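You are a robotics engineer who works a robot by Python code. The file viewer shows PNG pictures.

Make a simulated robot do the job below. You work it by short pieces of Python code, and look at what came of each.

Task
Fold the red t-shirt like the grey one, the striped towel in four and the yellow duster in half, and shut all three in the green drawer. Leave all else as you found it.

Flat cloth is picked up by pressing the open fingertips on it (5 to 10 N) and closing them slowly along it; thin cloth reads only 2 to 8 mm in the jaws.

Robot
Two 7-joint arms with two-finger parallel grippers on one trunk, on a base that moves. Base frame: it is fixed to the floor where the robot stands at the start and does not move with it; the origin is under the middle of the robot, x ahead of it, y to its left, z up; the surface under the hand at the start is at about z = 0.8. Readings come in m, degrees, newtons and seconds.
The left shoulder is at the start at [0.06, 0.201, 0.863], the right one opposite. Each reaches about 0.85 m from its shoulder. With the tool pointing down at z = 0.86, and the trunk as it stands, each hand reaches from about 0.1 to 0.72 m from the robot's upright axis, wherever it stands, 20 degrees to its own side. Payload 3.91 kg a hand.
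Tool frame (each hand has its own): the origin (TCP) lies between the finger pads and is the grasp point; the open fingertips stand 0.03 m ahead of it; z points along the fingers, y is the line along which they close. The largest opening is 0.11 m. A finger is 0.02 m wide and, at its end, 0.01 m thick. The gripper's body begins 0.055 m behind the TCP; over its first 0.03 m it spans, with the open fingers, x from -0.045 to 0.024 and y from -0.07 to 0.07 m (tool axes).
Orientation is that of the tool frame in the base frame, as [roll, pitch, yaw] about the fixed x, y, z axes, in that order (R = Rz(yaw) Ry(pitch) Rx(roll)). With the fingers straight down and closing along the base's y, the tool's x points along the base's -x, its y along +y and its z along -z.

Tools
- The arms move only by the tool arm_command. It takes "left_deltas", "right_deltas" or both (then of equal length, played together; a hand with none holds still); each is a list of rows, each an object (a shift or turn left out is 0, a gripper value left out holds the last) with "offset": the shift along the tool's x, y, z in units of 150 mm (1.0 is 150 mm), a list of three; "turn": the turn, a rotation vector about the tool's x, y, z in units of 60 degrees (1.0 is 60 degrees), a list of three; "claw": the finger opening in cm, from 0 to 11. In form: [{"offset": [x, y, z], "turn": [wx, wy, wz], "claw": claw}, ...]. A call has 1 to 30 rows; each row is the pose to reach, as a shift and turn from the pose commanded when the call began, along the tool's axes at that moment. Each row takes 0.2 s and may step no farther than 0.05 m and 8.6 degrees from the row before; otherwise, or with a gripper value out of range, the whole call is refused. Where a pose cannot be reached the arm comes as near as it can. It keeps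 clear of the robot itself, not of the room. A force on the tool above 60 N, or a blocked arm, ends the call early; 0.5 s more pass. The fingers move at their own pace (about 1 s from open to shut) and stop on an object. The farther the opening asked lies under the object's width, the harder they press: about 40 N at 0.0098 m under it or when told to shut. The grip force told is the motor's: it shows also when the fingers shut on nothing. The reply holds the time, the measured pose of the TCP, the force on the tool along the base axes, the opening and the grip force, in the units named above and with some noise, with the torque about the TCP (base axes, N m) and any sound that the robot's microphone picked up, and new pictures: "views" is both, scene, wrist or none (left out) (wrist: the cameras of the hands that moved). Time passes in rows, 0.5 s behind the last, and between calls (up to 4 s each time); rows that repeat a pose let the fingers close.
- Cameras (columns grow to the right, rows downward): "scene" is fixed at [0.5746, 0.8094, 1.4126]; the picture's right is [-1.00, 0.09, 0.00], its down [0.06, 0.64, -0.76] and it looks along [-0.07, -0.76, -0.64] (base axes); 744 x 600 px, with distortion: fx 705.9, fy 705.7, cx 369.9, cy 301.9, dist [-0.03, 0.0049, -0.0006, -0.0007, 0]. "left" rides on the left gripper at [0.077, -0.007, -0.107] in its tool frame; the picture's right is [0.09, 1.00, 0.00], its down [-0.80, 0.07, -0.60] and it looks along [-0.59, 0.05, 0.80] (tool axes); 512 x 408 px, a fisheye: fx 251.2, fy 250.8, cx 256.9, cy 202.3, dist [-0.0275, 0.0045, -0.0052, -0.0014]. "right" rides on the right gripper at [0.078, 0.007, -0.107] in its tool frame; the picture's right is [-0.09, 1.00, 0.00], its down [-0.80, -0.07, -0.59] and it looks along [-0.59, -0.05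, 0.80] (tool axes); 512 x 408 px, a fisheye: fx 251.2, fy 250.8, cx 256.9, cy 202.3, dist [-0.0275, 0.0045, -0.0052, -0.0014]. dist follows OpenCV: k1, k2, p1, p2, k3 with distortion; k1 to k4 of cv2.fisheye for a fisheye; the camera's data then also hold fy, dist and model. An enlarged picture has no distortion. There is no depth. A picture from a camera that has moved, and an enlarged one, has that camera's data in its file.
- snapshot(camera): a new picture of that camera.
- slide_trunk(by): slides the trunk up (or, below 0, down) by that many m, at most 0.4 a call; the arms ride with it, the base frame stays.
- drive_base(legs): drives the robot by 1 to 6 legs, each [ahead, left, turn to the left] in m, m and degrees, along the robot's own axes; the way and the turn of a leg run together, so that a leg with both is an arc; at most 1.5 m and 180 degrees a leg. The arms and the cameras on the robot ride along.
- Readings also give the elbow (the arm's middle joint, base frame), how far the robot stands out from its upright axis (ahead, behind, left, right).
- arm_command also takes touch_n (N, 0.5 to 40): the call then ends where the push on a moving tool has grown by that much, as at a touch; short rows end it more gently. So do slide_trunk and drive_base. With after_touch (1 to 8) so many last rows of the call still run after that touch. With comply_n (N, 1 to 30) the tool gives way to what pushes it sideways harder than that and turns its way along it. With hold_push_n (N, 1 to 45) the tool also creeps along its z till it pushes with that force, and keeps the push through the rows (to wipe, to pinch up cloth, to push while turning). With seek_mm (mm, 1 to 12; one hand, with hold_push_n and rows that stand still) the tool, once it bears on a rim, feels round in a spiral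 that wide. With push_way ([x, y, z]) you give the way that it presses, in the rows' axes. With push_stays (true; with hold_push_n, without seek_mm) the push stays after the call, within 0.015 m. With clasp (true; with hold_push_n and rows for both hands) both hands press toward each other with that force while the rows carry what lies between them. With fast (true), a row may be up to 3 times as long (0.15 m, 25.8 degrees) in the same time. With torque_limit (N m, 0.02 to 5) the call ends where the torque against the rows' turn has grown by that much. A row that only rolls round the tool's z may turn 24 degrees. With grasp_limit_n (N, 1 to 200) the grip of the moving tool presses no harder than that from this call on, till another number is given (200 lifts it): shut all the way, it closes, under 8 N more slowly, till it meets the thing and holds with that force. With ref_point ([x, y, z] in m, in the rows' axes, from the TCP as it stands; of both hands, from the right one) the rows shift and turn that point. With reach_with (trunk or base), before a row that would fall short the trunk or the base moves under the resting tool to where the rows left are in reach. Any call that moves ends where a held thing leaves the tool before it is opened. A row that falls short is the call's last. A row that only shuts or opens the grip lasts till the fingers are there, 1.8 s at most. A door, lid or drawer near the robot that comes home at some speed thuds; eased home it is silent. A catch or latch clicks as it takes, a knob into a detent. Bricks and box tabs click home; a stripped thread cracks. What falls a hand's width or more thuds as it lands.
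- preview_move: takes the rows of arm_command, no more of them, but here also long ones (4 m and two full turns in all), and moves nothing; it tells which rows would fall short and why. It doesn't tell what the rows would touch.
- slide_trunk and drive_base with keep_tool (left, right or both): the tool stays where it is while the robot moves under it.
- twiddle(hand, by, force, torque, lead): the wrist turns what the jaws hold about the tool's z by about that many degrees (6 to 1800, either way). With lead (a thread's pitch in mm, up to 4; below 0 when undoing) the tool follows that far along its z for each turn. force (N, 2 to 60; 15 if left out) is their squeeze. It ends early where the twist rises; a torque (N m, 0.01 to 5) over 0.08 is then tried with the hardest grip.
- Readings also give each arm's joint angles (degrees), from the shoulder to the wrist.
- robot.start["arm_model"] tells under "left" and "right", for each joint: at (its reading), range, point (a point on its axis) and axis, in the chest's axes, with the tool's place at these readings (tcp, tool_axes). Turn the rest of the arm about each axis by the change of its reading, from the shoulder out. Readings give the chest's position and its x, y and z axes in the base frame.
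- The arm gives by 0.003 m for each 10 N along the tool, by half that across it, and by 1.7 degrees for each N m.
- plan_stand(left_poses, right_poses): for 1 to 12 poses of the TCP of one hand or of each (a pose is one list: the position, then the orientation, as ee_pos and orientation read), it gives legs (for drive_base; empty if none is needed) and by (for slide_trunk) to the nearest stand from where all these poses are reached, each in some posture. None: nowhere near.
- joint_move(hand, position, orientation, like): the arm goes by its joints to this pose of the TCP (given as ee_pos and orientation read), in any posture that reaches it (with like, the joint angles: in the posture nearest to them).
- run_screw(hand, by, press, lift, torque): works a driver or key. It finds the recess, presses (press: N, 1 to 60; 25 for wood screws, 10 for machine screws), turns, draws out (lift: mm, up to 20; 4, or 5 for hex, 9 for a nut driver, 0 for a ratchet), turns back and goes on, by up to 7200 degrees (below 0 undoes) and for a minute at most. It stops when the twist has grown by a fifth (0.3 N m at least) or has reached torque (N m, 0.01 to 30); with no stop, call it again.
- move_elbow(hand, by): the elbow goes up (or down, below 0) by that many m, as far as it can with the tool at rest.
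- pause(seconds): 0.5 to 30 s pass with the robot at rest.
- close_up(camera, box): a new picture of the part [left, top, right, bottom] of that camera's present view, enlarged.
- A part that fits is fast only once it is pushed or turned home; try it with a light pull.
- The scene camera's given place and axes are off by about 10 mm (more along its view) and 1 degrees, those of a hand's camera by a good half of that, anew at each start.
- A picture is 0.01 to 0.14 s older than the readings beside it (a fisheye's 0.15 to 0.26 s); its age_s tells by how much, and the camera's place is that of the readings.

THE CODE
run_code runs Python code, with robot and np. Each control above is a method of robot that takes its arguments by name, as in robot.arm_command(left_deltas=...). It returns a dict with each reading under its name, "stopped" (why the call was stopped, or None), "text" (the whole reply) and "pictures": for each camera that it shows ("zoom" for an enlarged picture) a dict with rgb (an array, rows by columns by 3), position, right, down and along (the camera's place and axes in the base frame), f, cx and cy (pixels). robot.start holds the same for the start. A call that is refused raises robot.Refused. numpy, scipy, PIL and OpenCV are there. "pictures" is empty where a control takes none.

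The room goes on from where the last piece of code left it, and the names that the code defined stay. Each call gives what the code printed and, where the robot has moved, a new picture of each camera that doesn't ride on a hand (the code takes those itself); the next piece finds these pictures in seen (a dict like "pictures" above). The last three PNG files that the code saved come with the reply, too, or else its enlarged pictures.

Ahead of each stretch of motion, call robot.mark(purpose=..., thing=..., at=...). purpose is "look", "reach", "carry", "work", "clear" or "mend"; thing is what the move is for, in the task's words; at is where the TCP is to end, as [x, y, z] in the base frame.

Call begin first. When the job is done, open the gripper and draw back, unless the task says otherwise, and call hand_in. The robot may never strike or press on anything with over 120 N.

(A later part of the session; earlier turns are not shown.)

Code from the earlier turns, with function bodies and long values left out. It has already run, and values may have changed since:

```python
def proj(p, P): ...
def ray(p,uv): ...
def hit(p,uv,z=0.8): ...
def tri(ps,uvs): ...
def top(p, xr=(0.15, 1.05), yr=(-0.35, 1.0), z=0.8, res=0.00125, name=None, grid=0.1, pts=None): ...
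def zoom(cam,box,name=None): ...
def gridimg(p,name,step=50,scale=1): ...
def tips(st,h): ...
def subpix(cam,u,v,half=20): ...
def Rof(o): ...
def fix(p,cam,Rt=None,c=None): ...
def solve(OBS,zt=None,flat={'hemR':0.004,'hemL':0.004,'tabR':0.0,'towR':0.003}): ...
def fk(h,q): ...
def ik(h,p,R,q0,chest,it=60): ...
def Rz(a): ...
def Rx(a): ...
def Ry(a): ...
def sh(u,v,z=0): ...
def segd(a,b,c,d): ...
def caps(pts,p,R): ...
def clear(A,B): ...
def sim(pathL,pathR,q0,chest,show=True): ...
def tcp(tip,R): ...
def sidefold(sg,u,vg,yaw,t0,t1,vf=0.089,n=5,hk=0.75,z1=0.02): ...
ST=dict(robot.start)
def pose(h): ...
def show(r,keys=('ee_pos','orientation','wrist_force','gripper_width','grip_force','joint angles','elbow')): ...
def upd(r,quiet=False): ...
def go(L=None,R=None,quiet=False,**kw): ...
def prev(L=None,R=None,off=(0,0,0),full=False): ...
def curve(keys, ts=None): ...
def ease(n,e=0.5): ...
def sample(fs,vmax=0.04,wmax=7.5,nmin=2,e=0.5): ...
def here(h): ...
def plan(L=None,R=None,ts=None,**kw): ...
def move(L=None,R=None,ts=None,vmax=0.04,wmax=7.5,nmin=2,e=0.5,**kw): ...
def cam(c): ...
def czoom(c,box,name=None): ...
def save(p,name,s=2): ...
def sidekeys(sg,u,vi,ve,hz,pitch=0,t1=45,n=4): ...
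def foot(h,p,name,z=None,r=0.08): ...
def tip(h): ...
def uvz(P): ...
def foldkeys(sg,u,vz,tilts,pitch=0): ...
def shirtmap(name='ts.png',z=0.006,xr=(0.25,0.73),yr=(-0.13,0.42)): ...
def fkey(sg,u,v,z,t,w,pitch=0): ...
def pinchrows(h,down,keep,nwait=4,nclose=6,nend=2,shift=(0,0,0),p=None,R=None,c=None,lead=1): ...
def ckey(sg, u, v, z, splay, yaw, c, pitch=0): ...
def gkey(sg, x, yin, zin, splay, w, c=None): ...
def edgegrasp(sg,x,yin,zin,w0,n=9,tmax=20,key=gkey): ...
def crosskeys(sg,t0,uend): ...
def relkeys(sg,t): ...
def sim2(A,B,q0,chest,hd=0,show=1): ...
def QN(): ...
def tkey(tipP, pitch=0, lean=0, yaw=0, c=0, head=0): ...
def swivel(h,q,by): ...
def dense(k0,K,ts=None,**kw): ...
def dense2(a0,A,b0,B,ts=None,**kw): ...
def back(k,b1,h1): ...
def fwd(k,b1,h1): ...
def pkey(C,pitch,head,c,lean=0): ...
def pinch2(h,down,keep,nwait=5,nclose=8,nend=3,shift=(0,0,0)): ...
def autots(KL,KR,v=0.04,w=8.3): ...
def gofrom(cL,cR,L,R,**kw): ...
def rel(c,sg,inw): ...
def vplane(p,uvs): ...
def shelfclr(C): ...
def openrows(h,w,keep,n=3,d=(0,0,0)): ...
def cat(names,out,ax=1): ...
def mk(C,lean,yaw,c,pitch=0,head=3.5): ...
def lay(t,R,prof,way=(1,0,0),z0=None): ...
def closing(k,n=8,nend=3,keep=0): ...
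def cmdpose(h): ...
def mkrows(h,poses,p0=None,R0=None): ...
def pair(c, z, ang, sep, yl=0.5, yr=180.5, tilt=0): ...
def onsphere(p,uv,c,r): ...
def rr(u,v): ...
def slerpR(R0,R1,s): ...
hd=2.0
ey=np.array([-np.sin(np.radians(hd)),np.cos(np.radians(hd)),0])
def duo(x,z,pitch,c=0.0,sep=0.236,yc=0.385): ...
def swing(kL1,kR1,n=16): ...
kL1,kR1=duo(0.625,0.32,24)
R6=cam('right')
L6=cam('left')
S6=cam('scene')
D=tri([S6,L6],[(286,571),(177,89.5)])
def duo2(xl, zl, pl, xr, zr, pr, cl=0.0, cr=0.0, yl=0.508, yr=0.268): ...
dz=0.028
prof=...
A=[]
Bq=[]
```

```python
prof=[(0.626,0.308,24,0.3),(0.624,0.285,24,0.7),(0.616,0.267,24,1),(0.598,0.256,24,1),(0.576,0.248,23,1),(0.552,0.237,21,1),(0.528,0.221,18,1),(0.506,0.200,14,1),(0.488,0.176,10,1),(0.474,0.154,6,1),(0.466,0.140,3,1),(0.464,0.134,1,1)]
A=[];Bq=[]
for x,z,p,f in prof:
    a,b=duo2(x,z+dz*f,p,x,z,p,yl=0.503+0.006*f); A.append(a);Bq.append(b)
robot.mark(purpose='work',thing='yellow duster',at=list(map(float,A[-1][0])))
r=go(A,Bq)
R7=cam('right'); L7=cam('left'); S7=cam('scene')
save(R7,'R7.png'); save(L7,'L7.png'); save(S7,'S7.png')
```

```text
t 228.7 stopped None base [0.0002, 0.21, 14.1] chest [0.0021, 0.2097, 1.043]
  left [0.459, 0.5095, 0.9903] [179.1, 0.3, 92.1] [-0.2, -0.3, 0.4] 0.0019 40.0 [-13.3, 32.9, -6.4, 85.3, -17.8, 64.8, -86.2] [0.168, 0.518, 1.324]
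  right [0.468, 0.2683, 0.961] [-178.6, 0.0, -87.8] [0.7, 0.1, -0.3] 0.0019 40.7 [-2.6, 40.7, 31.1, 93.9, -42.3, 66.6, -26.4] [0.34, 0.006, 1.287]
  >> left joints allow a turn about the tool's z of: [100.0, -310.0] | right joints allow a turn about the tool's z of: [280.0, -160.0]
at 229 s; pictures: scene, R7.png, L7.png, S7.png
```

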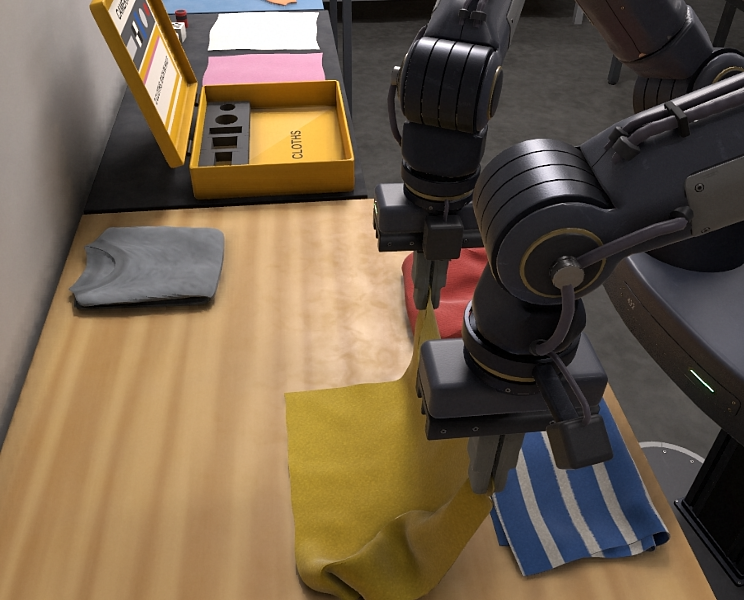

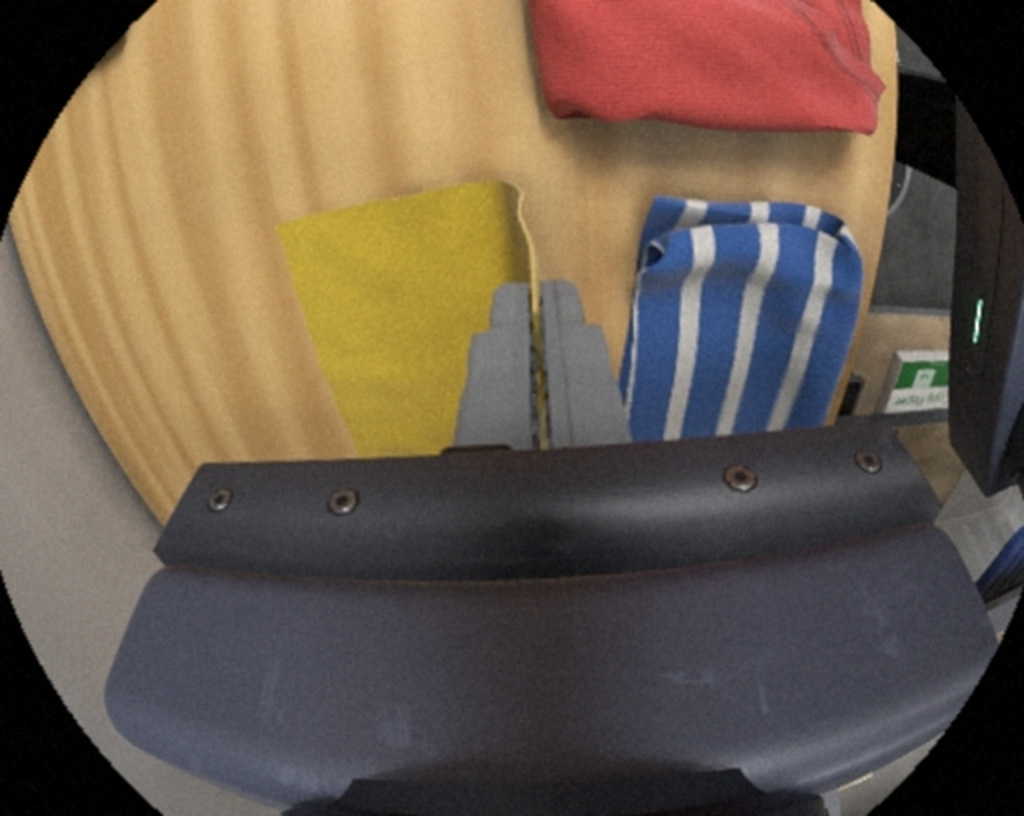

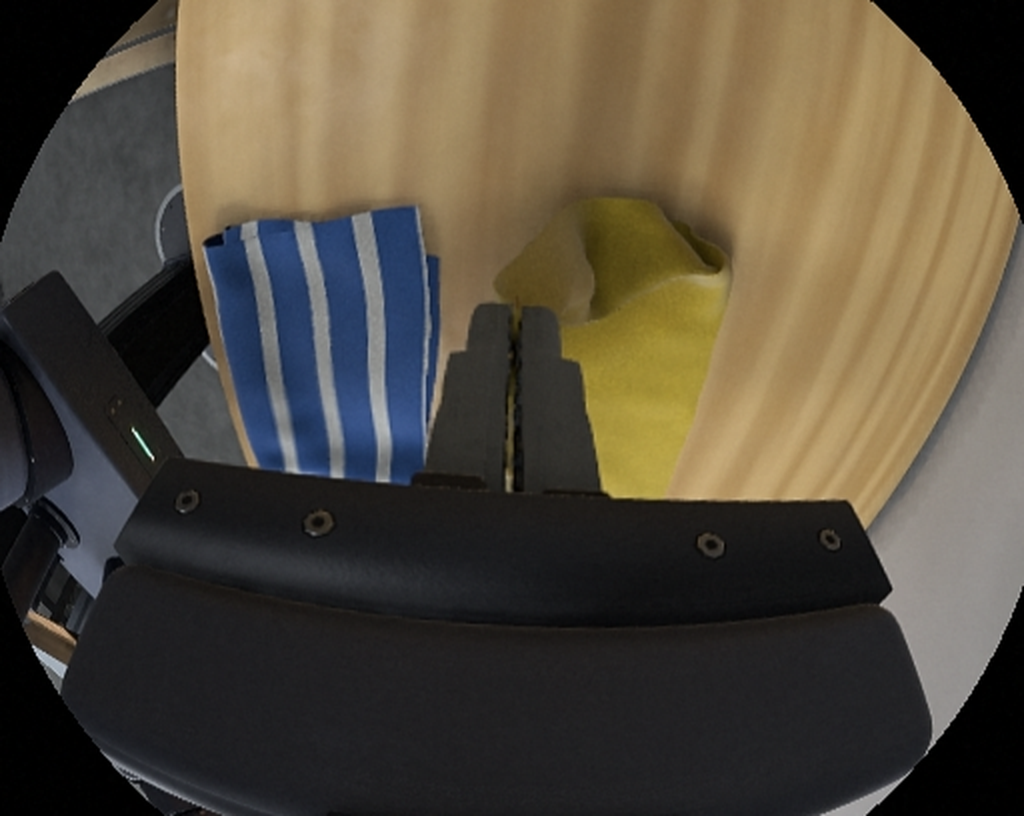

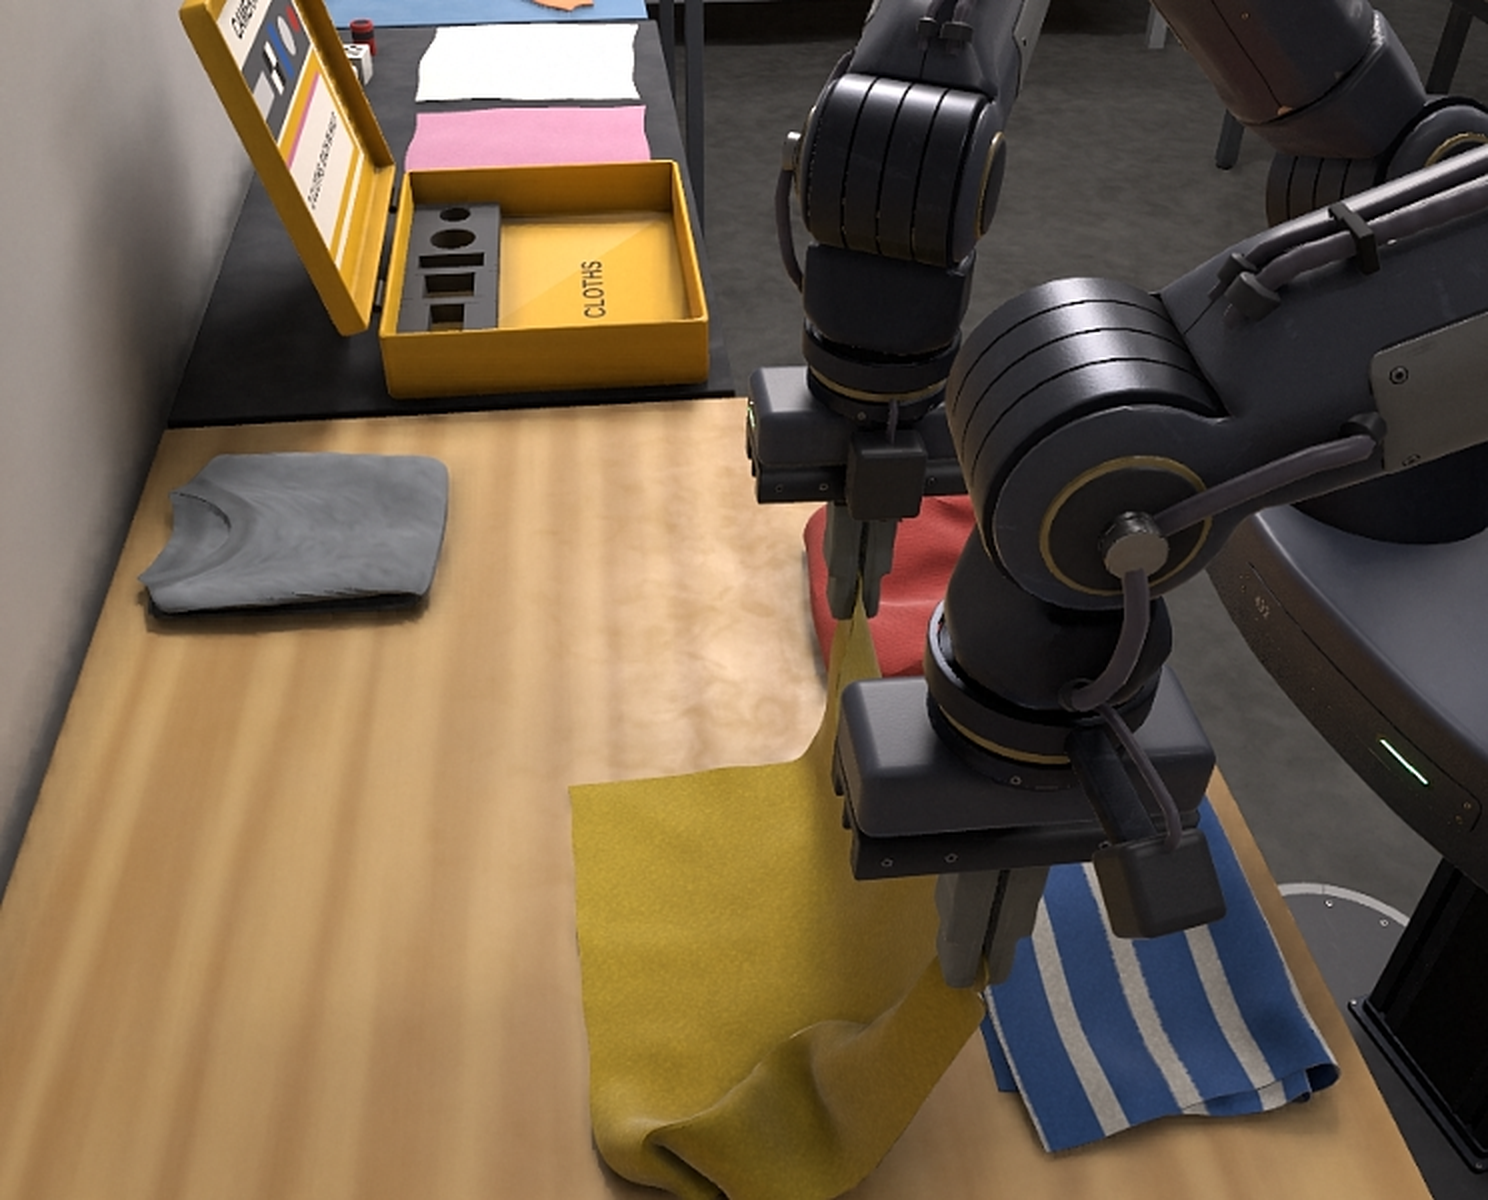

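```python
Z1=czoom('scene',[440,450,530,540],'Z1.png')
Z2=czoom('scene',[280,440,520,600],'Z2.png')
Z3=czoom('left',[225,80,385,240],'Z3.png')
print(hit(S7,(285,393),0.80),hit(R7,(138,113),0.80),hit(S7,(297,570),0.80),hit(L7,(366,130),0.80),hit(L7,(310,99),0.80))
```

```text
[[0.6221 0.263  0.8   ]] [[0.6215 0.2652 0.8   ]] [[0.6091 0.481  0.8   ]] [[0.6048 0.4963 0.8   ]] [[0.522  0.5218 0.8   ]]
at 229 s; pictures: Z1.png, Z2.png, Z3.png
```

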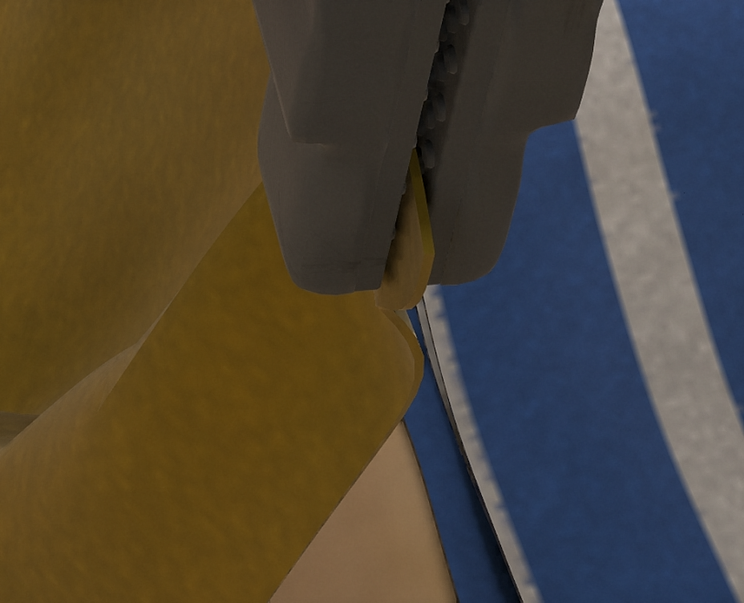

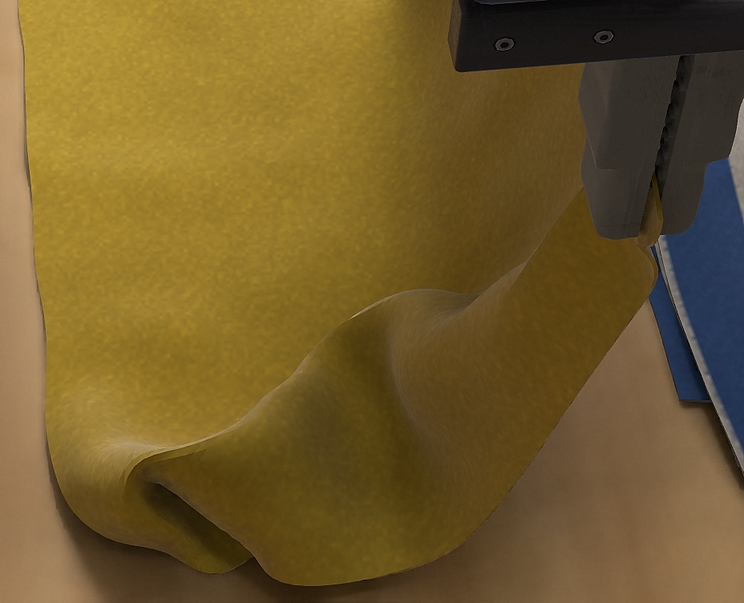

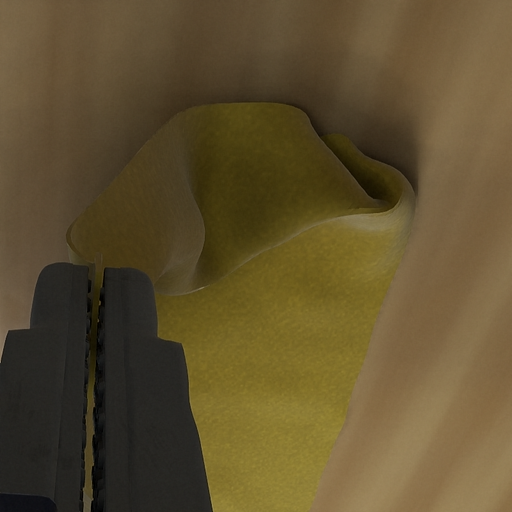

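```python
KL=[tkey([0.495,0.497,0.24],5,8,-90,0,head=hd),tkey([0.545,0.478,0.308],12,15,-90,0,head=hd-8)]
KR=[tkey([0.478,0.267,0.168],3,4,90,0,head=hd),tkey([0.497,0.266,0.203],6,10,90,0,head=hd-8)]
A,Bq=plan(KL,KR,None,vmax=0.025,wmax=7,nmin=2,e=0.5)
tp=lambda k:k[0]+0.03*k[1][:,2]
print(len(A),[round(np.linalg.norm(tp(a)-tp(b)),4) for a,b in zip(A,Bq)])
o=sim2(A,Bq,QN(),ST['chest position'],14.1,3); print(prev(A,Bq))
```

```text
9 [np.float64(0.2425), np.float64(0.242), np.float64(0.2416), np.float64(0.2415), np.float64(0.2415), np.float64(0.2413), np.float64(0.2413), np.float64(0.2413), np.float64(0.2414)]
L [-14  33  -7  84 -19  66 -85] 0.0 [0.17 0.51 1.33] R [ -2  40  31  94 -42  67 -27] 0.0 [0.34 0.   1.29] clr 0.137 (1, 1) shelf 0.106
L [-21  33  -8  76 -23  73 -81] 0.0 [0.17 0.49 1.33] R [ -1  37  33  93 -40  67 -29] 0.0 [ 0.33 -0.01  1.3 ] clr 0.123 (1, 1) shelf 0.126
L [-26  35  -7  66 -28  77 -83] 0.0 [0.18 0.48 1.33] R [  1  34  34  92 -38  65 -27] 0.0 [ 0.31 -0.02  1.31] clr 0.117 (1, 1) shelf 0.144
L [-27  37  -7  61 -30  79 -85] 0.0 [0.18 0.47 1.33] R [  2  32  34  92 -37  64 -26] 0.0 [ 0.31 -0.03  1.31] clr 0.115 (1, 1) shelf 0.153
  worst arm-arm 0.115 shelf 0.106 ik 0.000
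every row is in reach
at 229 s; pictures: scene
```

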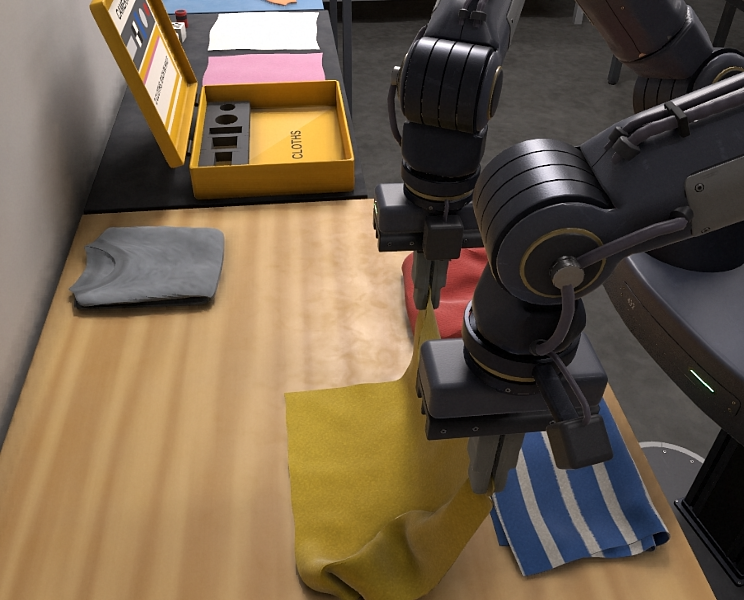

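```python
robot.mark(purpose='mend',thing='yellow duster',at=list(map(float,A[-1][0])))
r=go(A,Bq)
R8=cam('right'); L8=cam('left'); S8=cam('scene')
save(L8,'L8.png'); Z2=czoom('scene',[240,360,540,600],'Z2.png')
```

```text
t 231.4 stopped None base [0.0002, 0.21, 14.1] chest [0.0022, 0.2093, 1.043]
  left [0.5383, 0.4688, 1.1338] [167.5, -15.0, 87.1] [0.1, -0.1, 0.2] 0.0019 39.6 [-27.6, 36.5, -6.6, 61.8, -30.9, 78.7, -83.9] [0.18, 0.468, 1.331]
  right [0.494, 0.2607, 1.0306] [-174.2, 9.8, -94.9] [0.9, 0.4, -0.5] 0.0019 40.4 [1.4, 32.0, 33.9, 91.6, -36.6, 64.1, -26.8] [0.306, -0.028, 1.311]
  >> left joints allow a turn about the tool's z of: [90.0, -290.0] | right joints allow a turn about the tool's z of: [270.0, -160.0]
at 234 s; pictures: scene, L8.png, Z2.png
```

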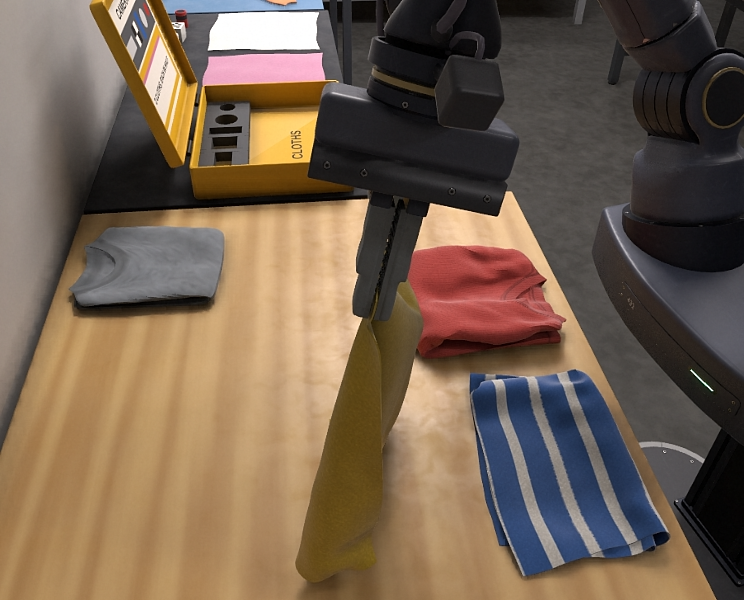

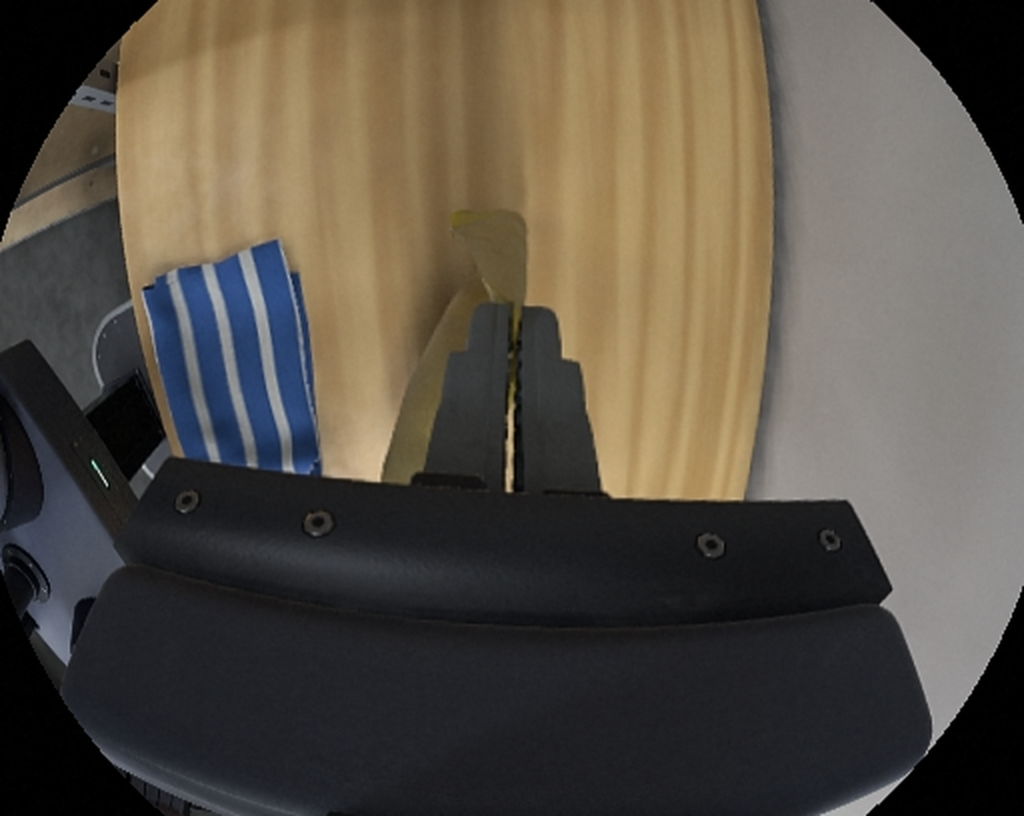

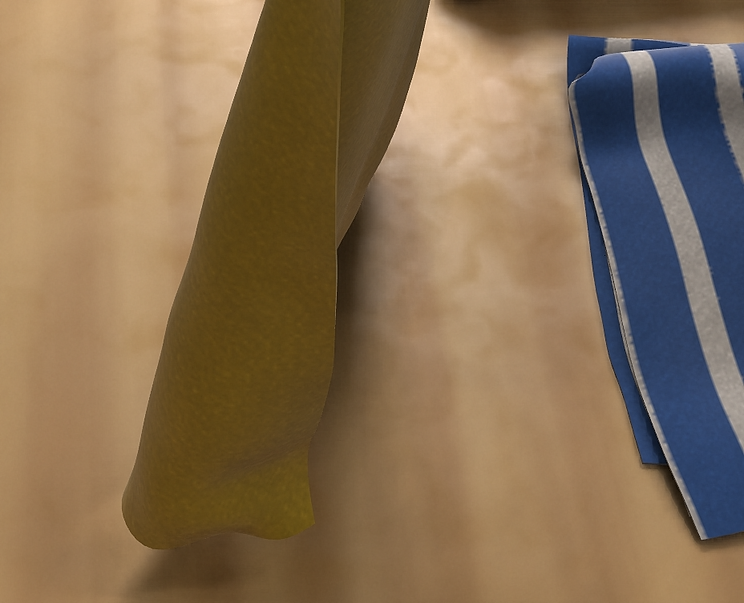

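```python
save(R8,'R8.png')
Z3=czoom('left',[180,80,320,250],'Z3.png')
print(tri([S8,L8],[(375,563),(227,107)]), tri([S8,L8],[(302,578),(261,107)]))
print(tip('left'),tip('right'))
```

```text
(array([0.548 , 0.5118, 0.8634]), [0.0071, 0.0071]) (array([0.6073, 0.5091, 0.8417]), [0.0051, 0.0051])
[0.54516839 0.4760423  1.10550911] [0.49745454 0.26550262 1.0011891 ]
at 236 s; pictures: R8.png, Z3.png
```

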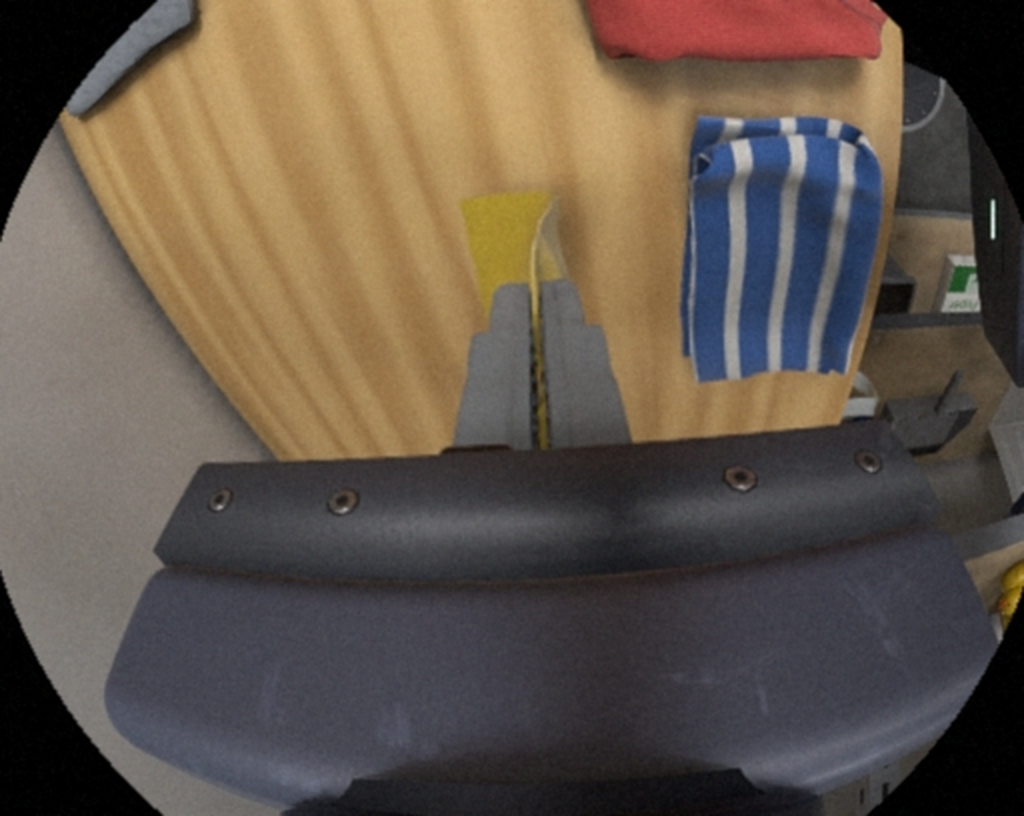

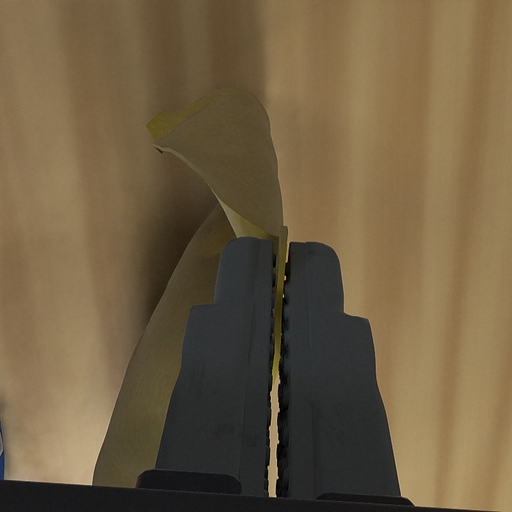

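```python
def duo3(x,zl,zr,p,tw,sep,yc=0.39,lean=0,cl=0,cr=0):
    TL=np.array([x,yc,zl])+ey*sep/2; TR=np.array([x,yc,zr])-ey*sep/2
    return tkey(TL,p,lean,-90-tw,cl,head=hd),tkey(TR,p,lean*0.5,90+tw*0.6,cr,head=hd)
a1,b1=duo3(0.618,0.322,0.315,14,35,0.238,lean=10)
am=tkey([0.580,0.494,0.320],13,13,-108,0,head=hd-4); bm=tkey([0.553,0.266,0.268],10,8,100,0,head=hd-4)
A,Bq=plan([am,a1],[bm,b1],None,vmax=0.025,wmax=7,nmin=2,e=0.5)
print(len(A),[round(np.linalg.norm(tp(a)-tp(b)),4) for a,b in zip(A,Bq)])
print(a1[1][:,0],b1[1][:,0])
o=sim2(A,Bq,QN(),ST['chest position'],14.1,3); pv=prev(A,Bq); print(pv)
```

```text
9 [np.float64(0.2386), np.float64(0.2372), np.float64(0.2361), np.float64(0.2355), np.float64(0.2355), np.float64(0.2359), np.float64(0.2365), np.float64(0.2373), np.float64(0.2381)]
[0.49365502 0.82443782 0.2767797 ] [ 0.39964101 -0.91663899  0.0077471 ]
L [-27  38  -6  60 -31  79 -87] 0.0 [0.19 0.47 1.33] R [  1  33  34  89 -37  66 -29] 0.0 [ 0.31 -0.03  1.31] clr 0.11 (1, 1) shelf 0.152
L [ -23   42   -4   49  -30   84 -101] 0.0 [0.21 0.47 1.31] R [  0  35  36  77 -40  75 -43] 0.0 [ 0.32 -0.02  1.3 ] clr 0.109 (1, 1) shelf 0.15
L [ -20   48   -2   37  -30   88 -116] 0.0 [0.24 0.47 1.28] R [ -4  41  36  60 -45  84 -60] 0.0 [0.34 0.01 1.29] clr 0.112 (1, 1) shelf 0.149
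L [ -19   52   -1   30  -30   90 -122] 0.0 [0.26 0.47 1.27] R [ -7  45  36  50 -47  88 -69] 0.0 [0.35 0.03 1.28] clr 0.114 (1, 1) shelf 0.152
  worst arm-arm 0.109 shelf 0.149 ik 0.000
every row is in reach
at 236 s; pictures: scene
```

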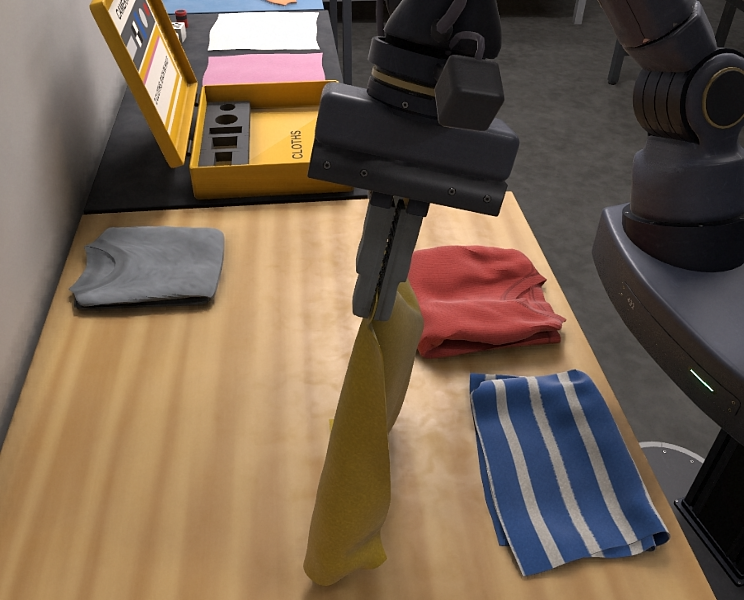

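```python
robot.mark(purpose='mend',thing='yellow duster',at=list(map(float,A[-1][0])))
r=go(A,Bq)
R9=cam('right'); L9=cam('left'); S9=cam('scene')
Z3=czoom('left',[140,50,340,250],'Z3.png'); Z4=czoom('right',[190,30,390,230],'Z4.png'); cat(['Z3.png','Z4.png'],'c.png')
Z2=czoom('scene',[170,300,400,600],'Z2.png')
```

```text
t 237.8 stopped None base [0.0002, 0.21, 14.1] chest [0.0028, 0.2096, 1.043]
  left [0.6063, 0.5044, 1.149] [173.9, -15.9, 59.3] [0.1, 0.0, 0.4] 0.0019 40.2 [-19.1, 51.2, -0.5, 30.7, -29.8, 90.5, -122.0] [0.253, 0.471, 1.272]
  right [0.6147, 0.2677, 1.1429] [-165.1, -0.5, -67.0] [0.4, 0.4, -0.3] 0.0019 40.2 [-7.0, 44.0, 34.5, 50.9, -46.4, 87.5, -68.2] [0.347, 0.03, 1.281]
  >> left joints allow a turn about the tool's z of: [50.0, -300.0] | right joints allow a turn about the tool's z of: [250.0, -110.0]
at 240 s; pictures: scene, c.png, Z2.png
```

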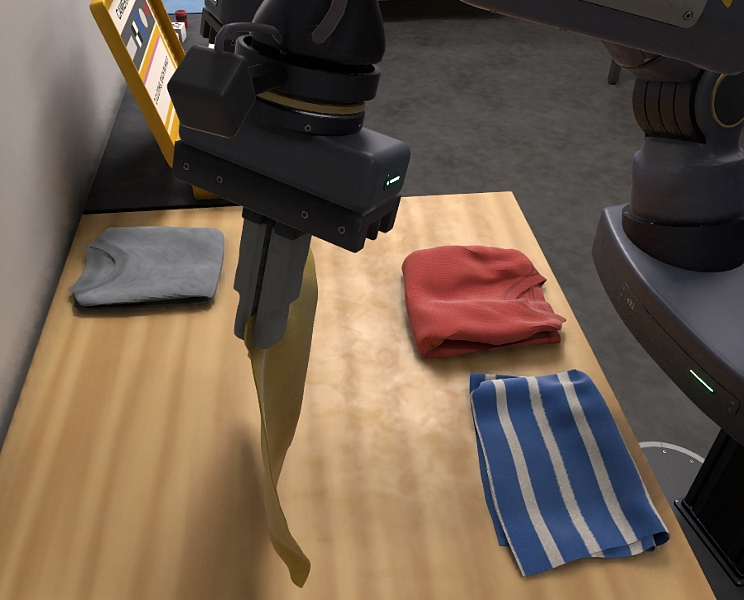

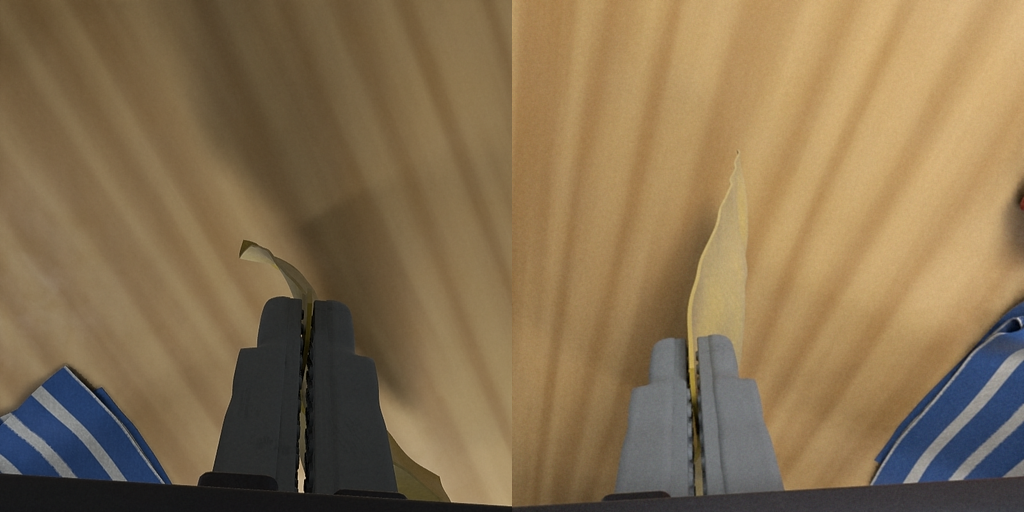

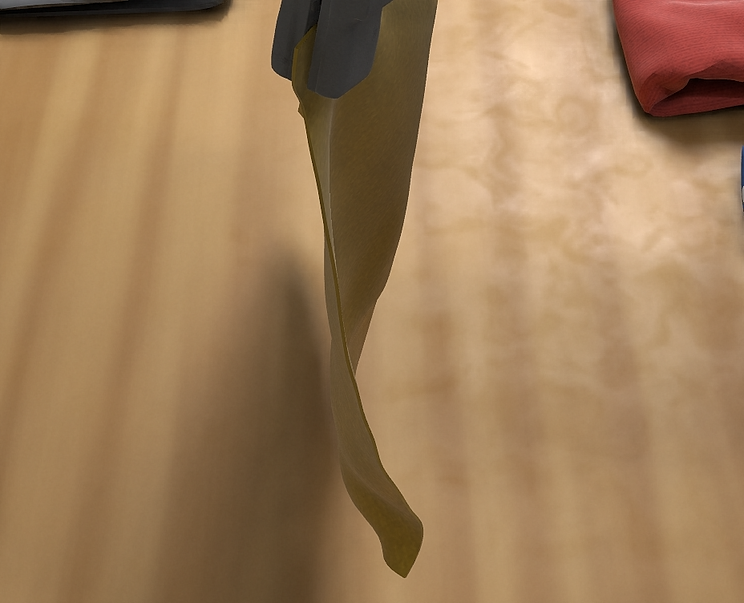

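```python
print('tip',tri([Z2,Z3],[(405,577),(245,241)]),'bend',tri([Z2,Z3],[(422,532),(240,259)]),'up',tri([Z2,Z3],[(385,470),(268,258)]))
print(tip('left'),tip('right'))
for r_ in (0.25,0.26,0.27): print(r_,onsphere(Z4,(738-512,151),tip('right'),r_)[1])
Z5=czoom('scene',[250,500,340,595],'Z5.png'); Z6=czoom('left',[215,120,285,190],'Z6.png')
```

```text
tip (array([0.6029, 0.5236, 0.8482]), [0.0001, 0.0001]) bend (array([0.5943, 0.5155, 0.8687]), [0.0005, 0.0005]) up (array([0.6101, 0.5096, 0.9063]), [0.0027, 0.0027])
[0.61321342 0.50979935 1.12031112] [0.62189961 0.27048121 1.11390982]
0.25 [0.6605 0.2464 0.8681]
0.26 [0.6617 0.2477 0.858 ]
0.27 [0.6629 0.249  0.8479]
at 240 s; pictures: Z5.png, Z6.png
```

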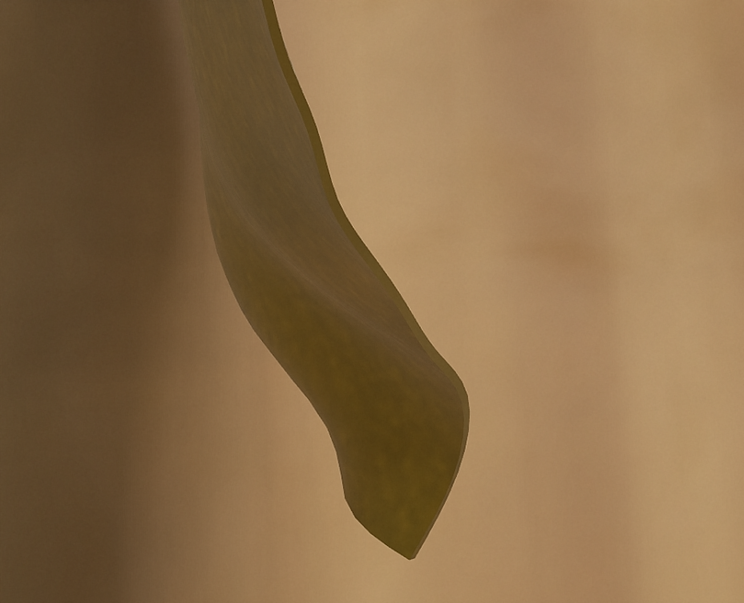

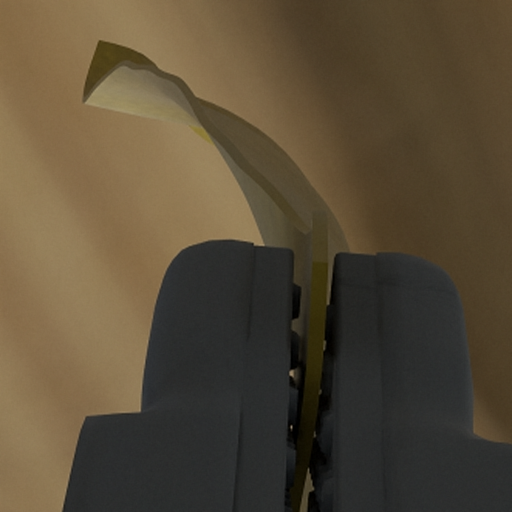

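```python
prof=[(0.622,0.292,0.014,15,35),(0.624,0.271,0.021,16,35),(0.619,0.256,0.025,16,35),(0.600,0.246,0.026,15,35),(0.575,0.238,0.026,14,35),(0.549,0.228,0.025,13,33),(0.526,0.214,0.024,12,30),(0.514,0.205,0.023,11,28)]
A=[];Bq=[]
for x,z,d,p,tw in prof:
    a,b=duo3(x,z+d,z,p,tw,0.239,lean=10); A.append(a);Bq.append(b)
print(prev(A,Bq))
robot.mark(purpose='work',thing='yellow duster',at=list(map(float,A[-1][0])))
r=go(A,Bq)
R9=cam('right'); L9=cam('left'); S9=cam('scene')
Z3=czoom('left',[140,50,380,290],'Z3.png'); Z4=czoom('right',[130,10,370,250],'Z4.png'); cat(['Z3.png','Z4.png'],'c.png')
Z2=czoom('scene',[220,360,520,600],'Z2.png')
```

```text
every row is in reach
t 242.5 stopped None base [0.0002, 0.21, 14.1] chest [0.0022, 0.2095, 1.042]
  left [0.5042, 0.5052, 1.0544] [174.8, -13.9, 65.3] [0.5, -0.3, 0.3] 0.0019 39.8 [-19.5, 32.2, -5.1, 78.4, -29.6, 66.4, -105.1] [0.164, 0.5, 1.332]
  right [0.5126, 0.268, 1.0318] [-167.8, 1.7, -70.3] [0.5, -0.1, -0.5] 0.0019 39.6 [0.0, 35.1, 35.6, 88.5, -44.6, 66.9, -47.4] [0.319, -0.016, 1.302]
  >> left joints allow a turn about the tool's z of: [70.0, -330.0] | right joints allow a turn about the tool's z of: [290.0, -130.0]
at 243 s; pictures: scene, c.png, Z2.png
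```

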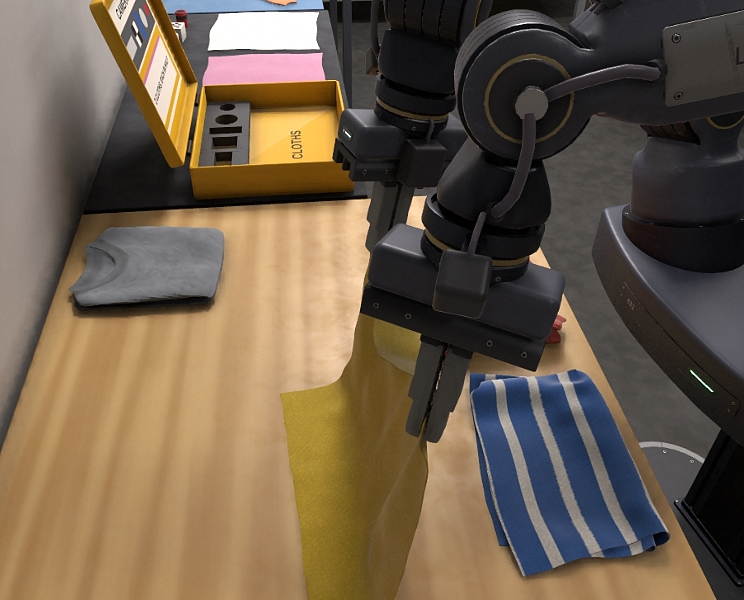

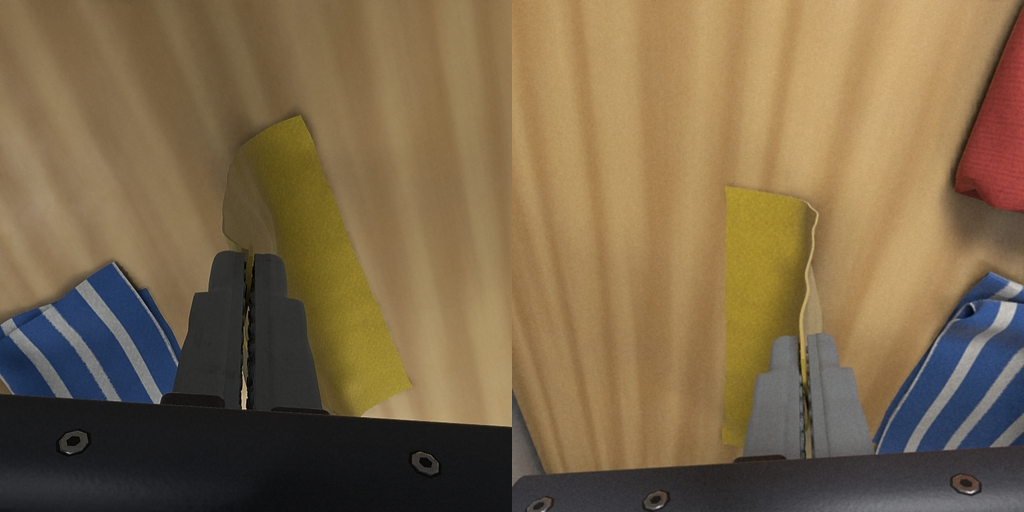

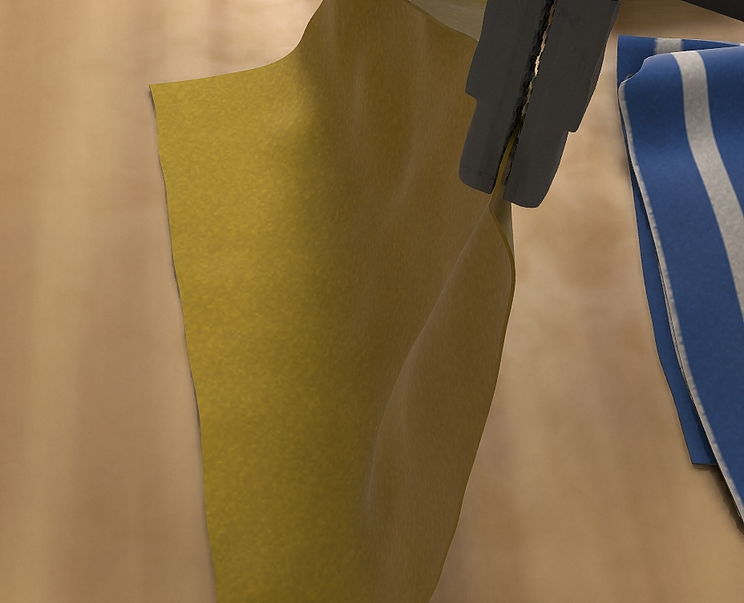

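```python
Dp=hit(Z3,(301,115),0.801)[0]; Cp=hit(Z4,(726-512,186),0.801)[0]
print('D',Dp,hit(Z4,(722-512,444),0.801),'C',Cp,hit(Z2,(150,85),0.801),hit(Z3,(412,387),0.801))
print(np.linalg.norm(Dp-Cp),np.degrees(np.arctan2(-(Dp-Cp)[0],(Dp-Cp)[1])))
print(hit(Z2,(290,55),0.801),hit(Z3,(245,143),0.801))
Z7=czoom('right',[230,100,310,230],'Z7.png'); Z8=czoom('scene',[395,400,455,470],'Z8.png')
```

```text
D [0.5965 0.5522 0.801 ] [[0.5948 0.5555 0.801 ]] C [0.6264 0.2639 0.801 ] [[0.6276 0.2638 0.801 ]] [[0.6278 0.2638 0.801 ]]
0.2898463386003004 5.921057651695429
[[0.5621 0.2496 0.801 ]] [[0.5471 0.5495 0.801 ]]
at 243 s; pictures: Z7.png, Z8.png
```

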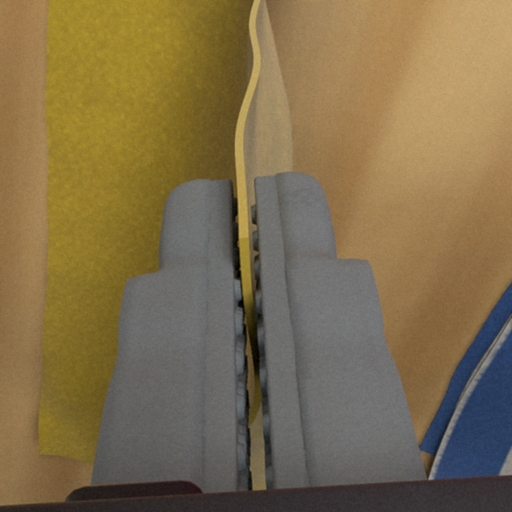

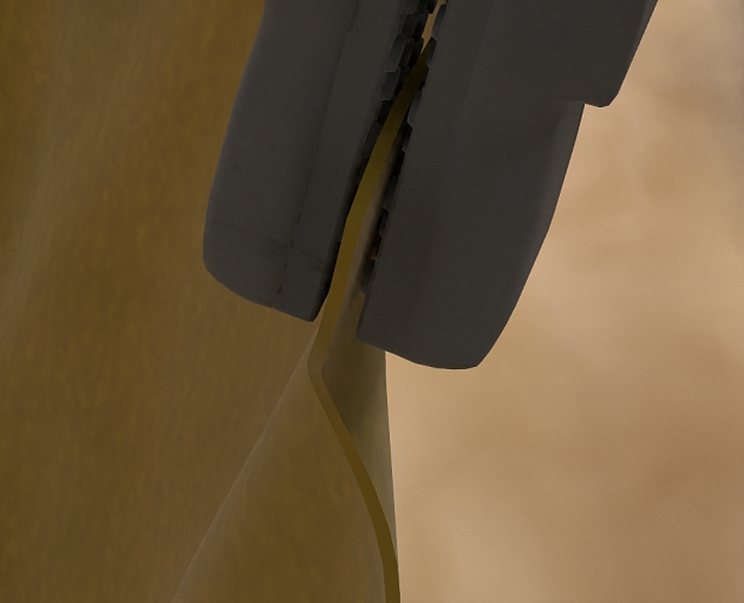

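```python
Cp=np.array([0.627,0.264,0]); Dp=np.array([0.596,0.553,0]); ev=(Dp-Cp)/np.linalg.norm(Dp-Cp); eu_=np.array([ev[1],-ev[0],0]); h6=6.0
def dk(ul,zl,pl,ur,zr,pr,tw=0,vl=0.273,vr=0.018,cl=0,cr=0,lean=0):
    TL=Cp+eu_*ul+ev*vl+[0,0,zl]; TR=Cp+eu_*ur+ev*vr+[0,0,zr]
    return tkey(TL,pl,lean,-90-tw,cl,head=h6),tkey(TR,pr,0,90+tw*0.6,cr,head=h6)
print([np.round([(tip(h)-Cp)@eu_,(tip(h)-Cp)@ev],3) for h in('left','right')])
P=[(-0.108,0.208,9,-0.120,0.186,9,24,0.262,0.017,8),
   (-0.128,0.183,7,-0.135,0.165,7,18,0.267,0.017,6),
   (-0.143,0.160,4,-0.146,0.145,4,12,0.270,0.017,5),
   (-0.147,0.145,2,-0.148,0.131,1,7,0.271,0.017,4),
   (-0.135,0.136,0,-0.136,0.123,-2,3,0.272,0.017,3),
   (-0.113,0.124,-2,-0.116,0.112,-5,0,0.272,0.017,2),
   (-0.088,0.105,-4,-0.093,0.095,-8,0,0.272,0.017,1),
   (-0.063,0.081,-5,-0.071,0.073,-11,0,0.272,0.017,0),
   (-0.042,0.055,-6,-0.052,0.050,-13,0,0.272,0.017,0),
   (-0.027,0.034,-7,-0.039,0.031,-15,0,0.272,0.017,0),
   (-0.019,0.021,-7,-0.031,0.020,-16,0,0.272,0.017,0),
   (-0.017,0.017,-7,-0.029,0.017,-16,0,0.272,0.017,0)]
A=[];Bq=[]
for ul,zl,pl,ur,zr,pr,tw,vl,vr,ln in P:
    a,b=dk(ul,zl,pl,ur,zr,pr,tw,vl,vr,lean=ln); A.append(a);Bq.append(b)
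print([round(np.linalg.norm(tp(a)-tp(b)),4) for a,b in zip(A,Bq)])
o=sim2(A,Bq,QN(),ST['chest position'],14.1,4); pv=prev(A,Bq); print(pv)
```

```text
[array([-0.09 ,  0.258]), array([-0.107,  0.019])]
[np.float64(0.2463), np.float64(0.2507), np.float64(0.2535), np.float64(0.2544), np.float64(0.2553), np.float64(0.2553), np.float64(0.2552), np.float64(0.2553), np.float64(0.2552), np.float64(0.2553), np.float64(0.2553), np.float64(0.2553)]
L [-19  32  -6  82 -27  65 -98] 0.0 [0.16 0.5  1.33] R [ -3  38  34  89 -46  70 -46] 0.0 [ 0.33 -0.    1.3 ] clr 0.11 (1, 1) shelf 0.117
L [-14  37  -9  85 -19  63 -85] 0.0 [0.19 0.51 1.31] R [ -1  45  31  87 -41  70 -37] 0.0 [0.36 0.01 1.27] clr 0.139 (1, 1) shelf 0.11
L [ -7  62  -8  53 -14  74 -89] 0.0 [0.29 0.51 1.21] R [  0  67  28  55 -39  83 -51] 0.0 [0.42 0.06 1.17] clr 0.152 (1, 1) shelf 0.124
L [ -5  71  -7  40 -14  77 -90] 0.0 [0.32 0.5  1.15] R [ -1  76  27  41 -39  88 -57] 0.0 [0.43 0.09 1.12] clr 0.152 (1, 1) shelf 0.135
  worst arm-arm 0.110 shelf 0.109 ik 0.000
every row is in reach
at 243 s; pictures: scene
```

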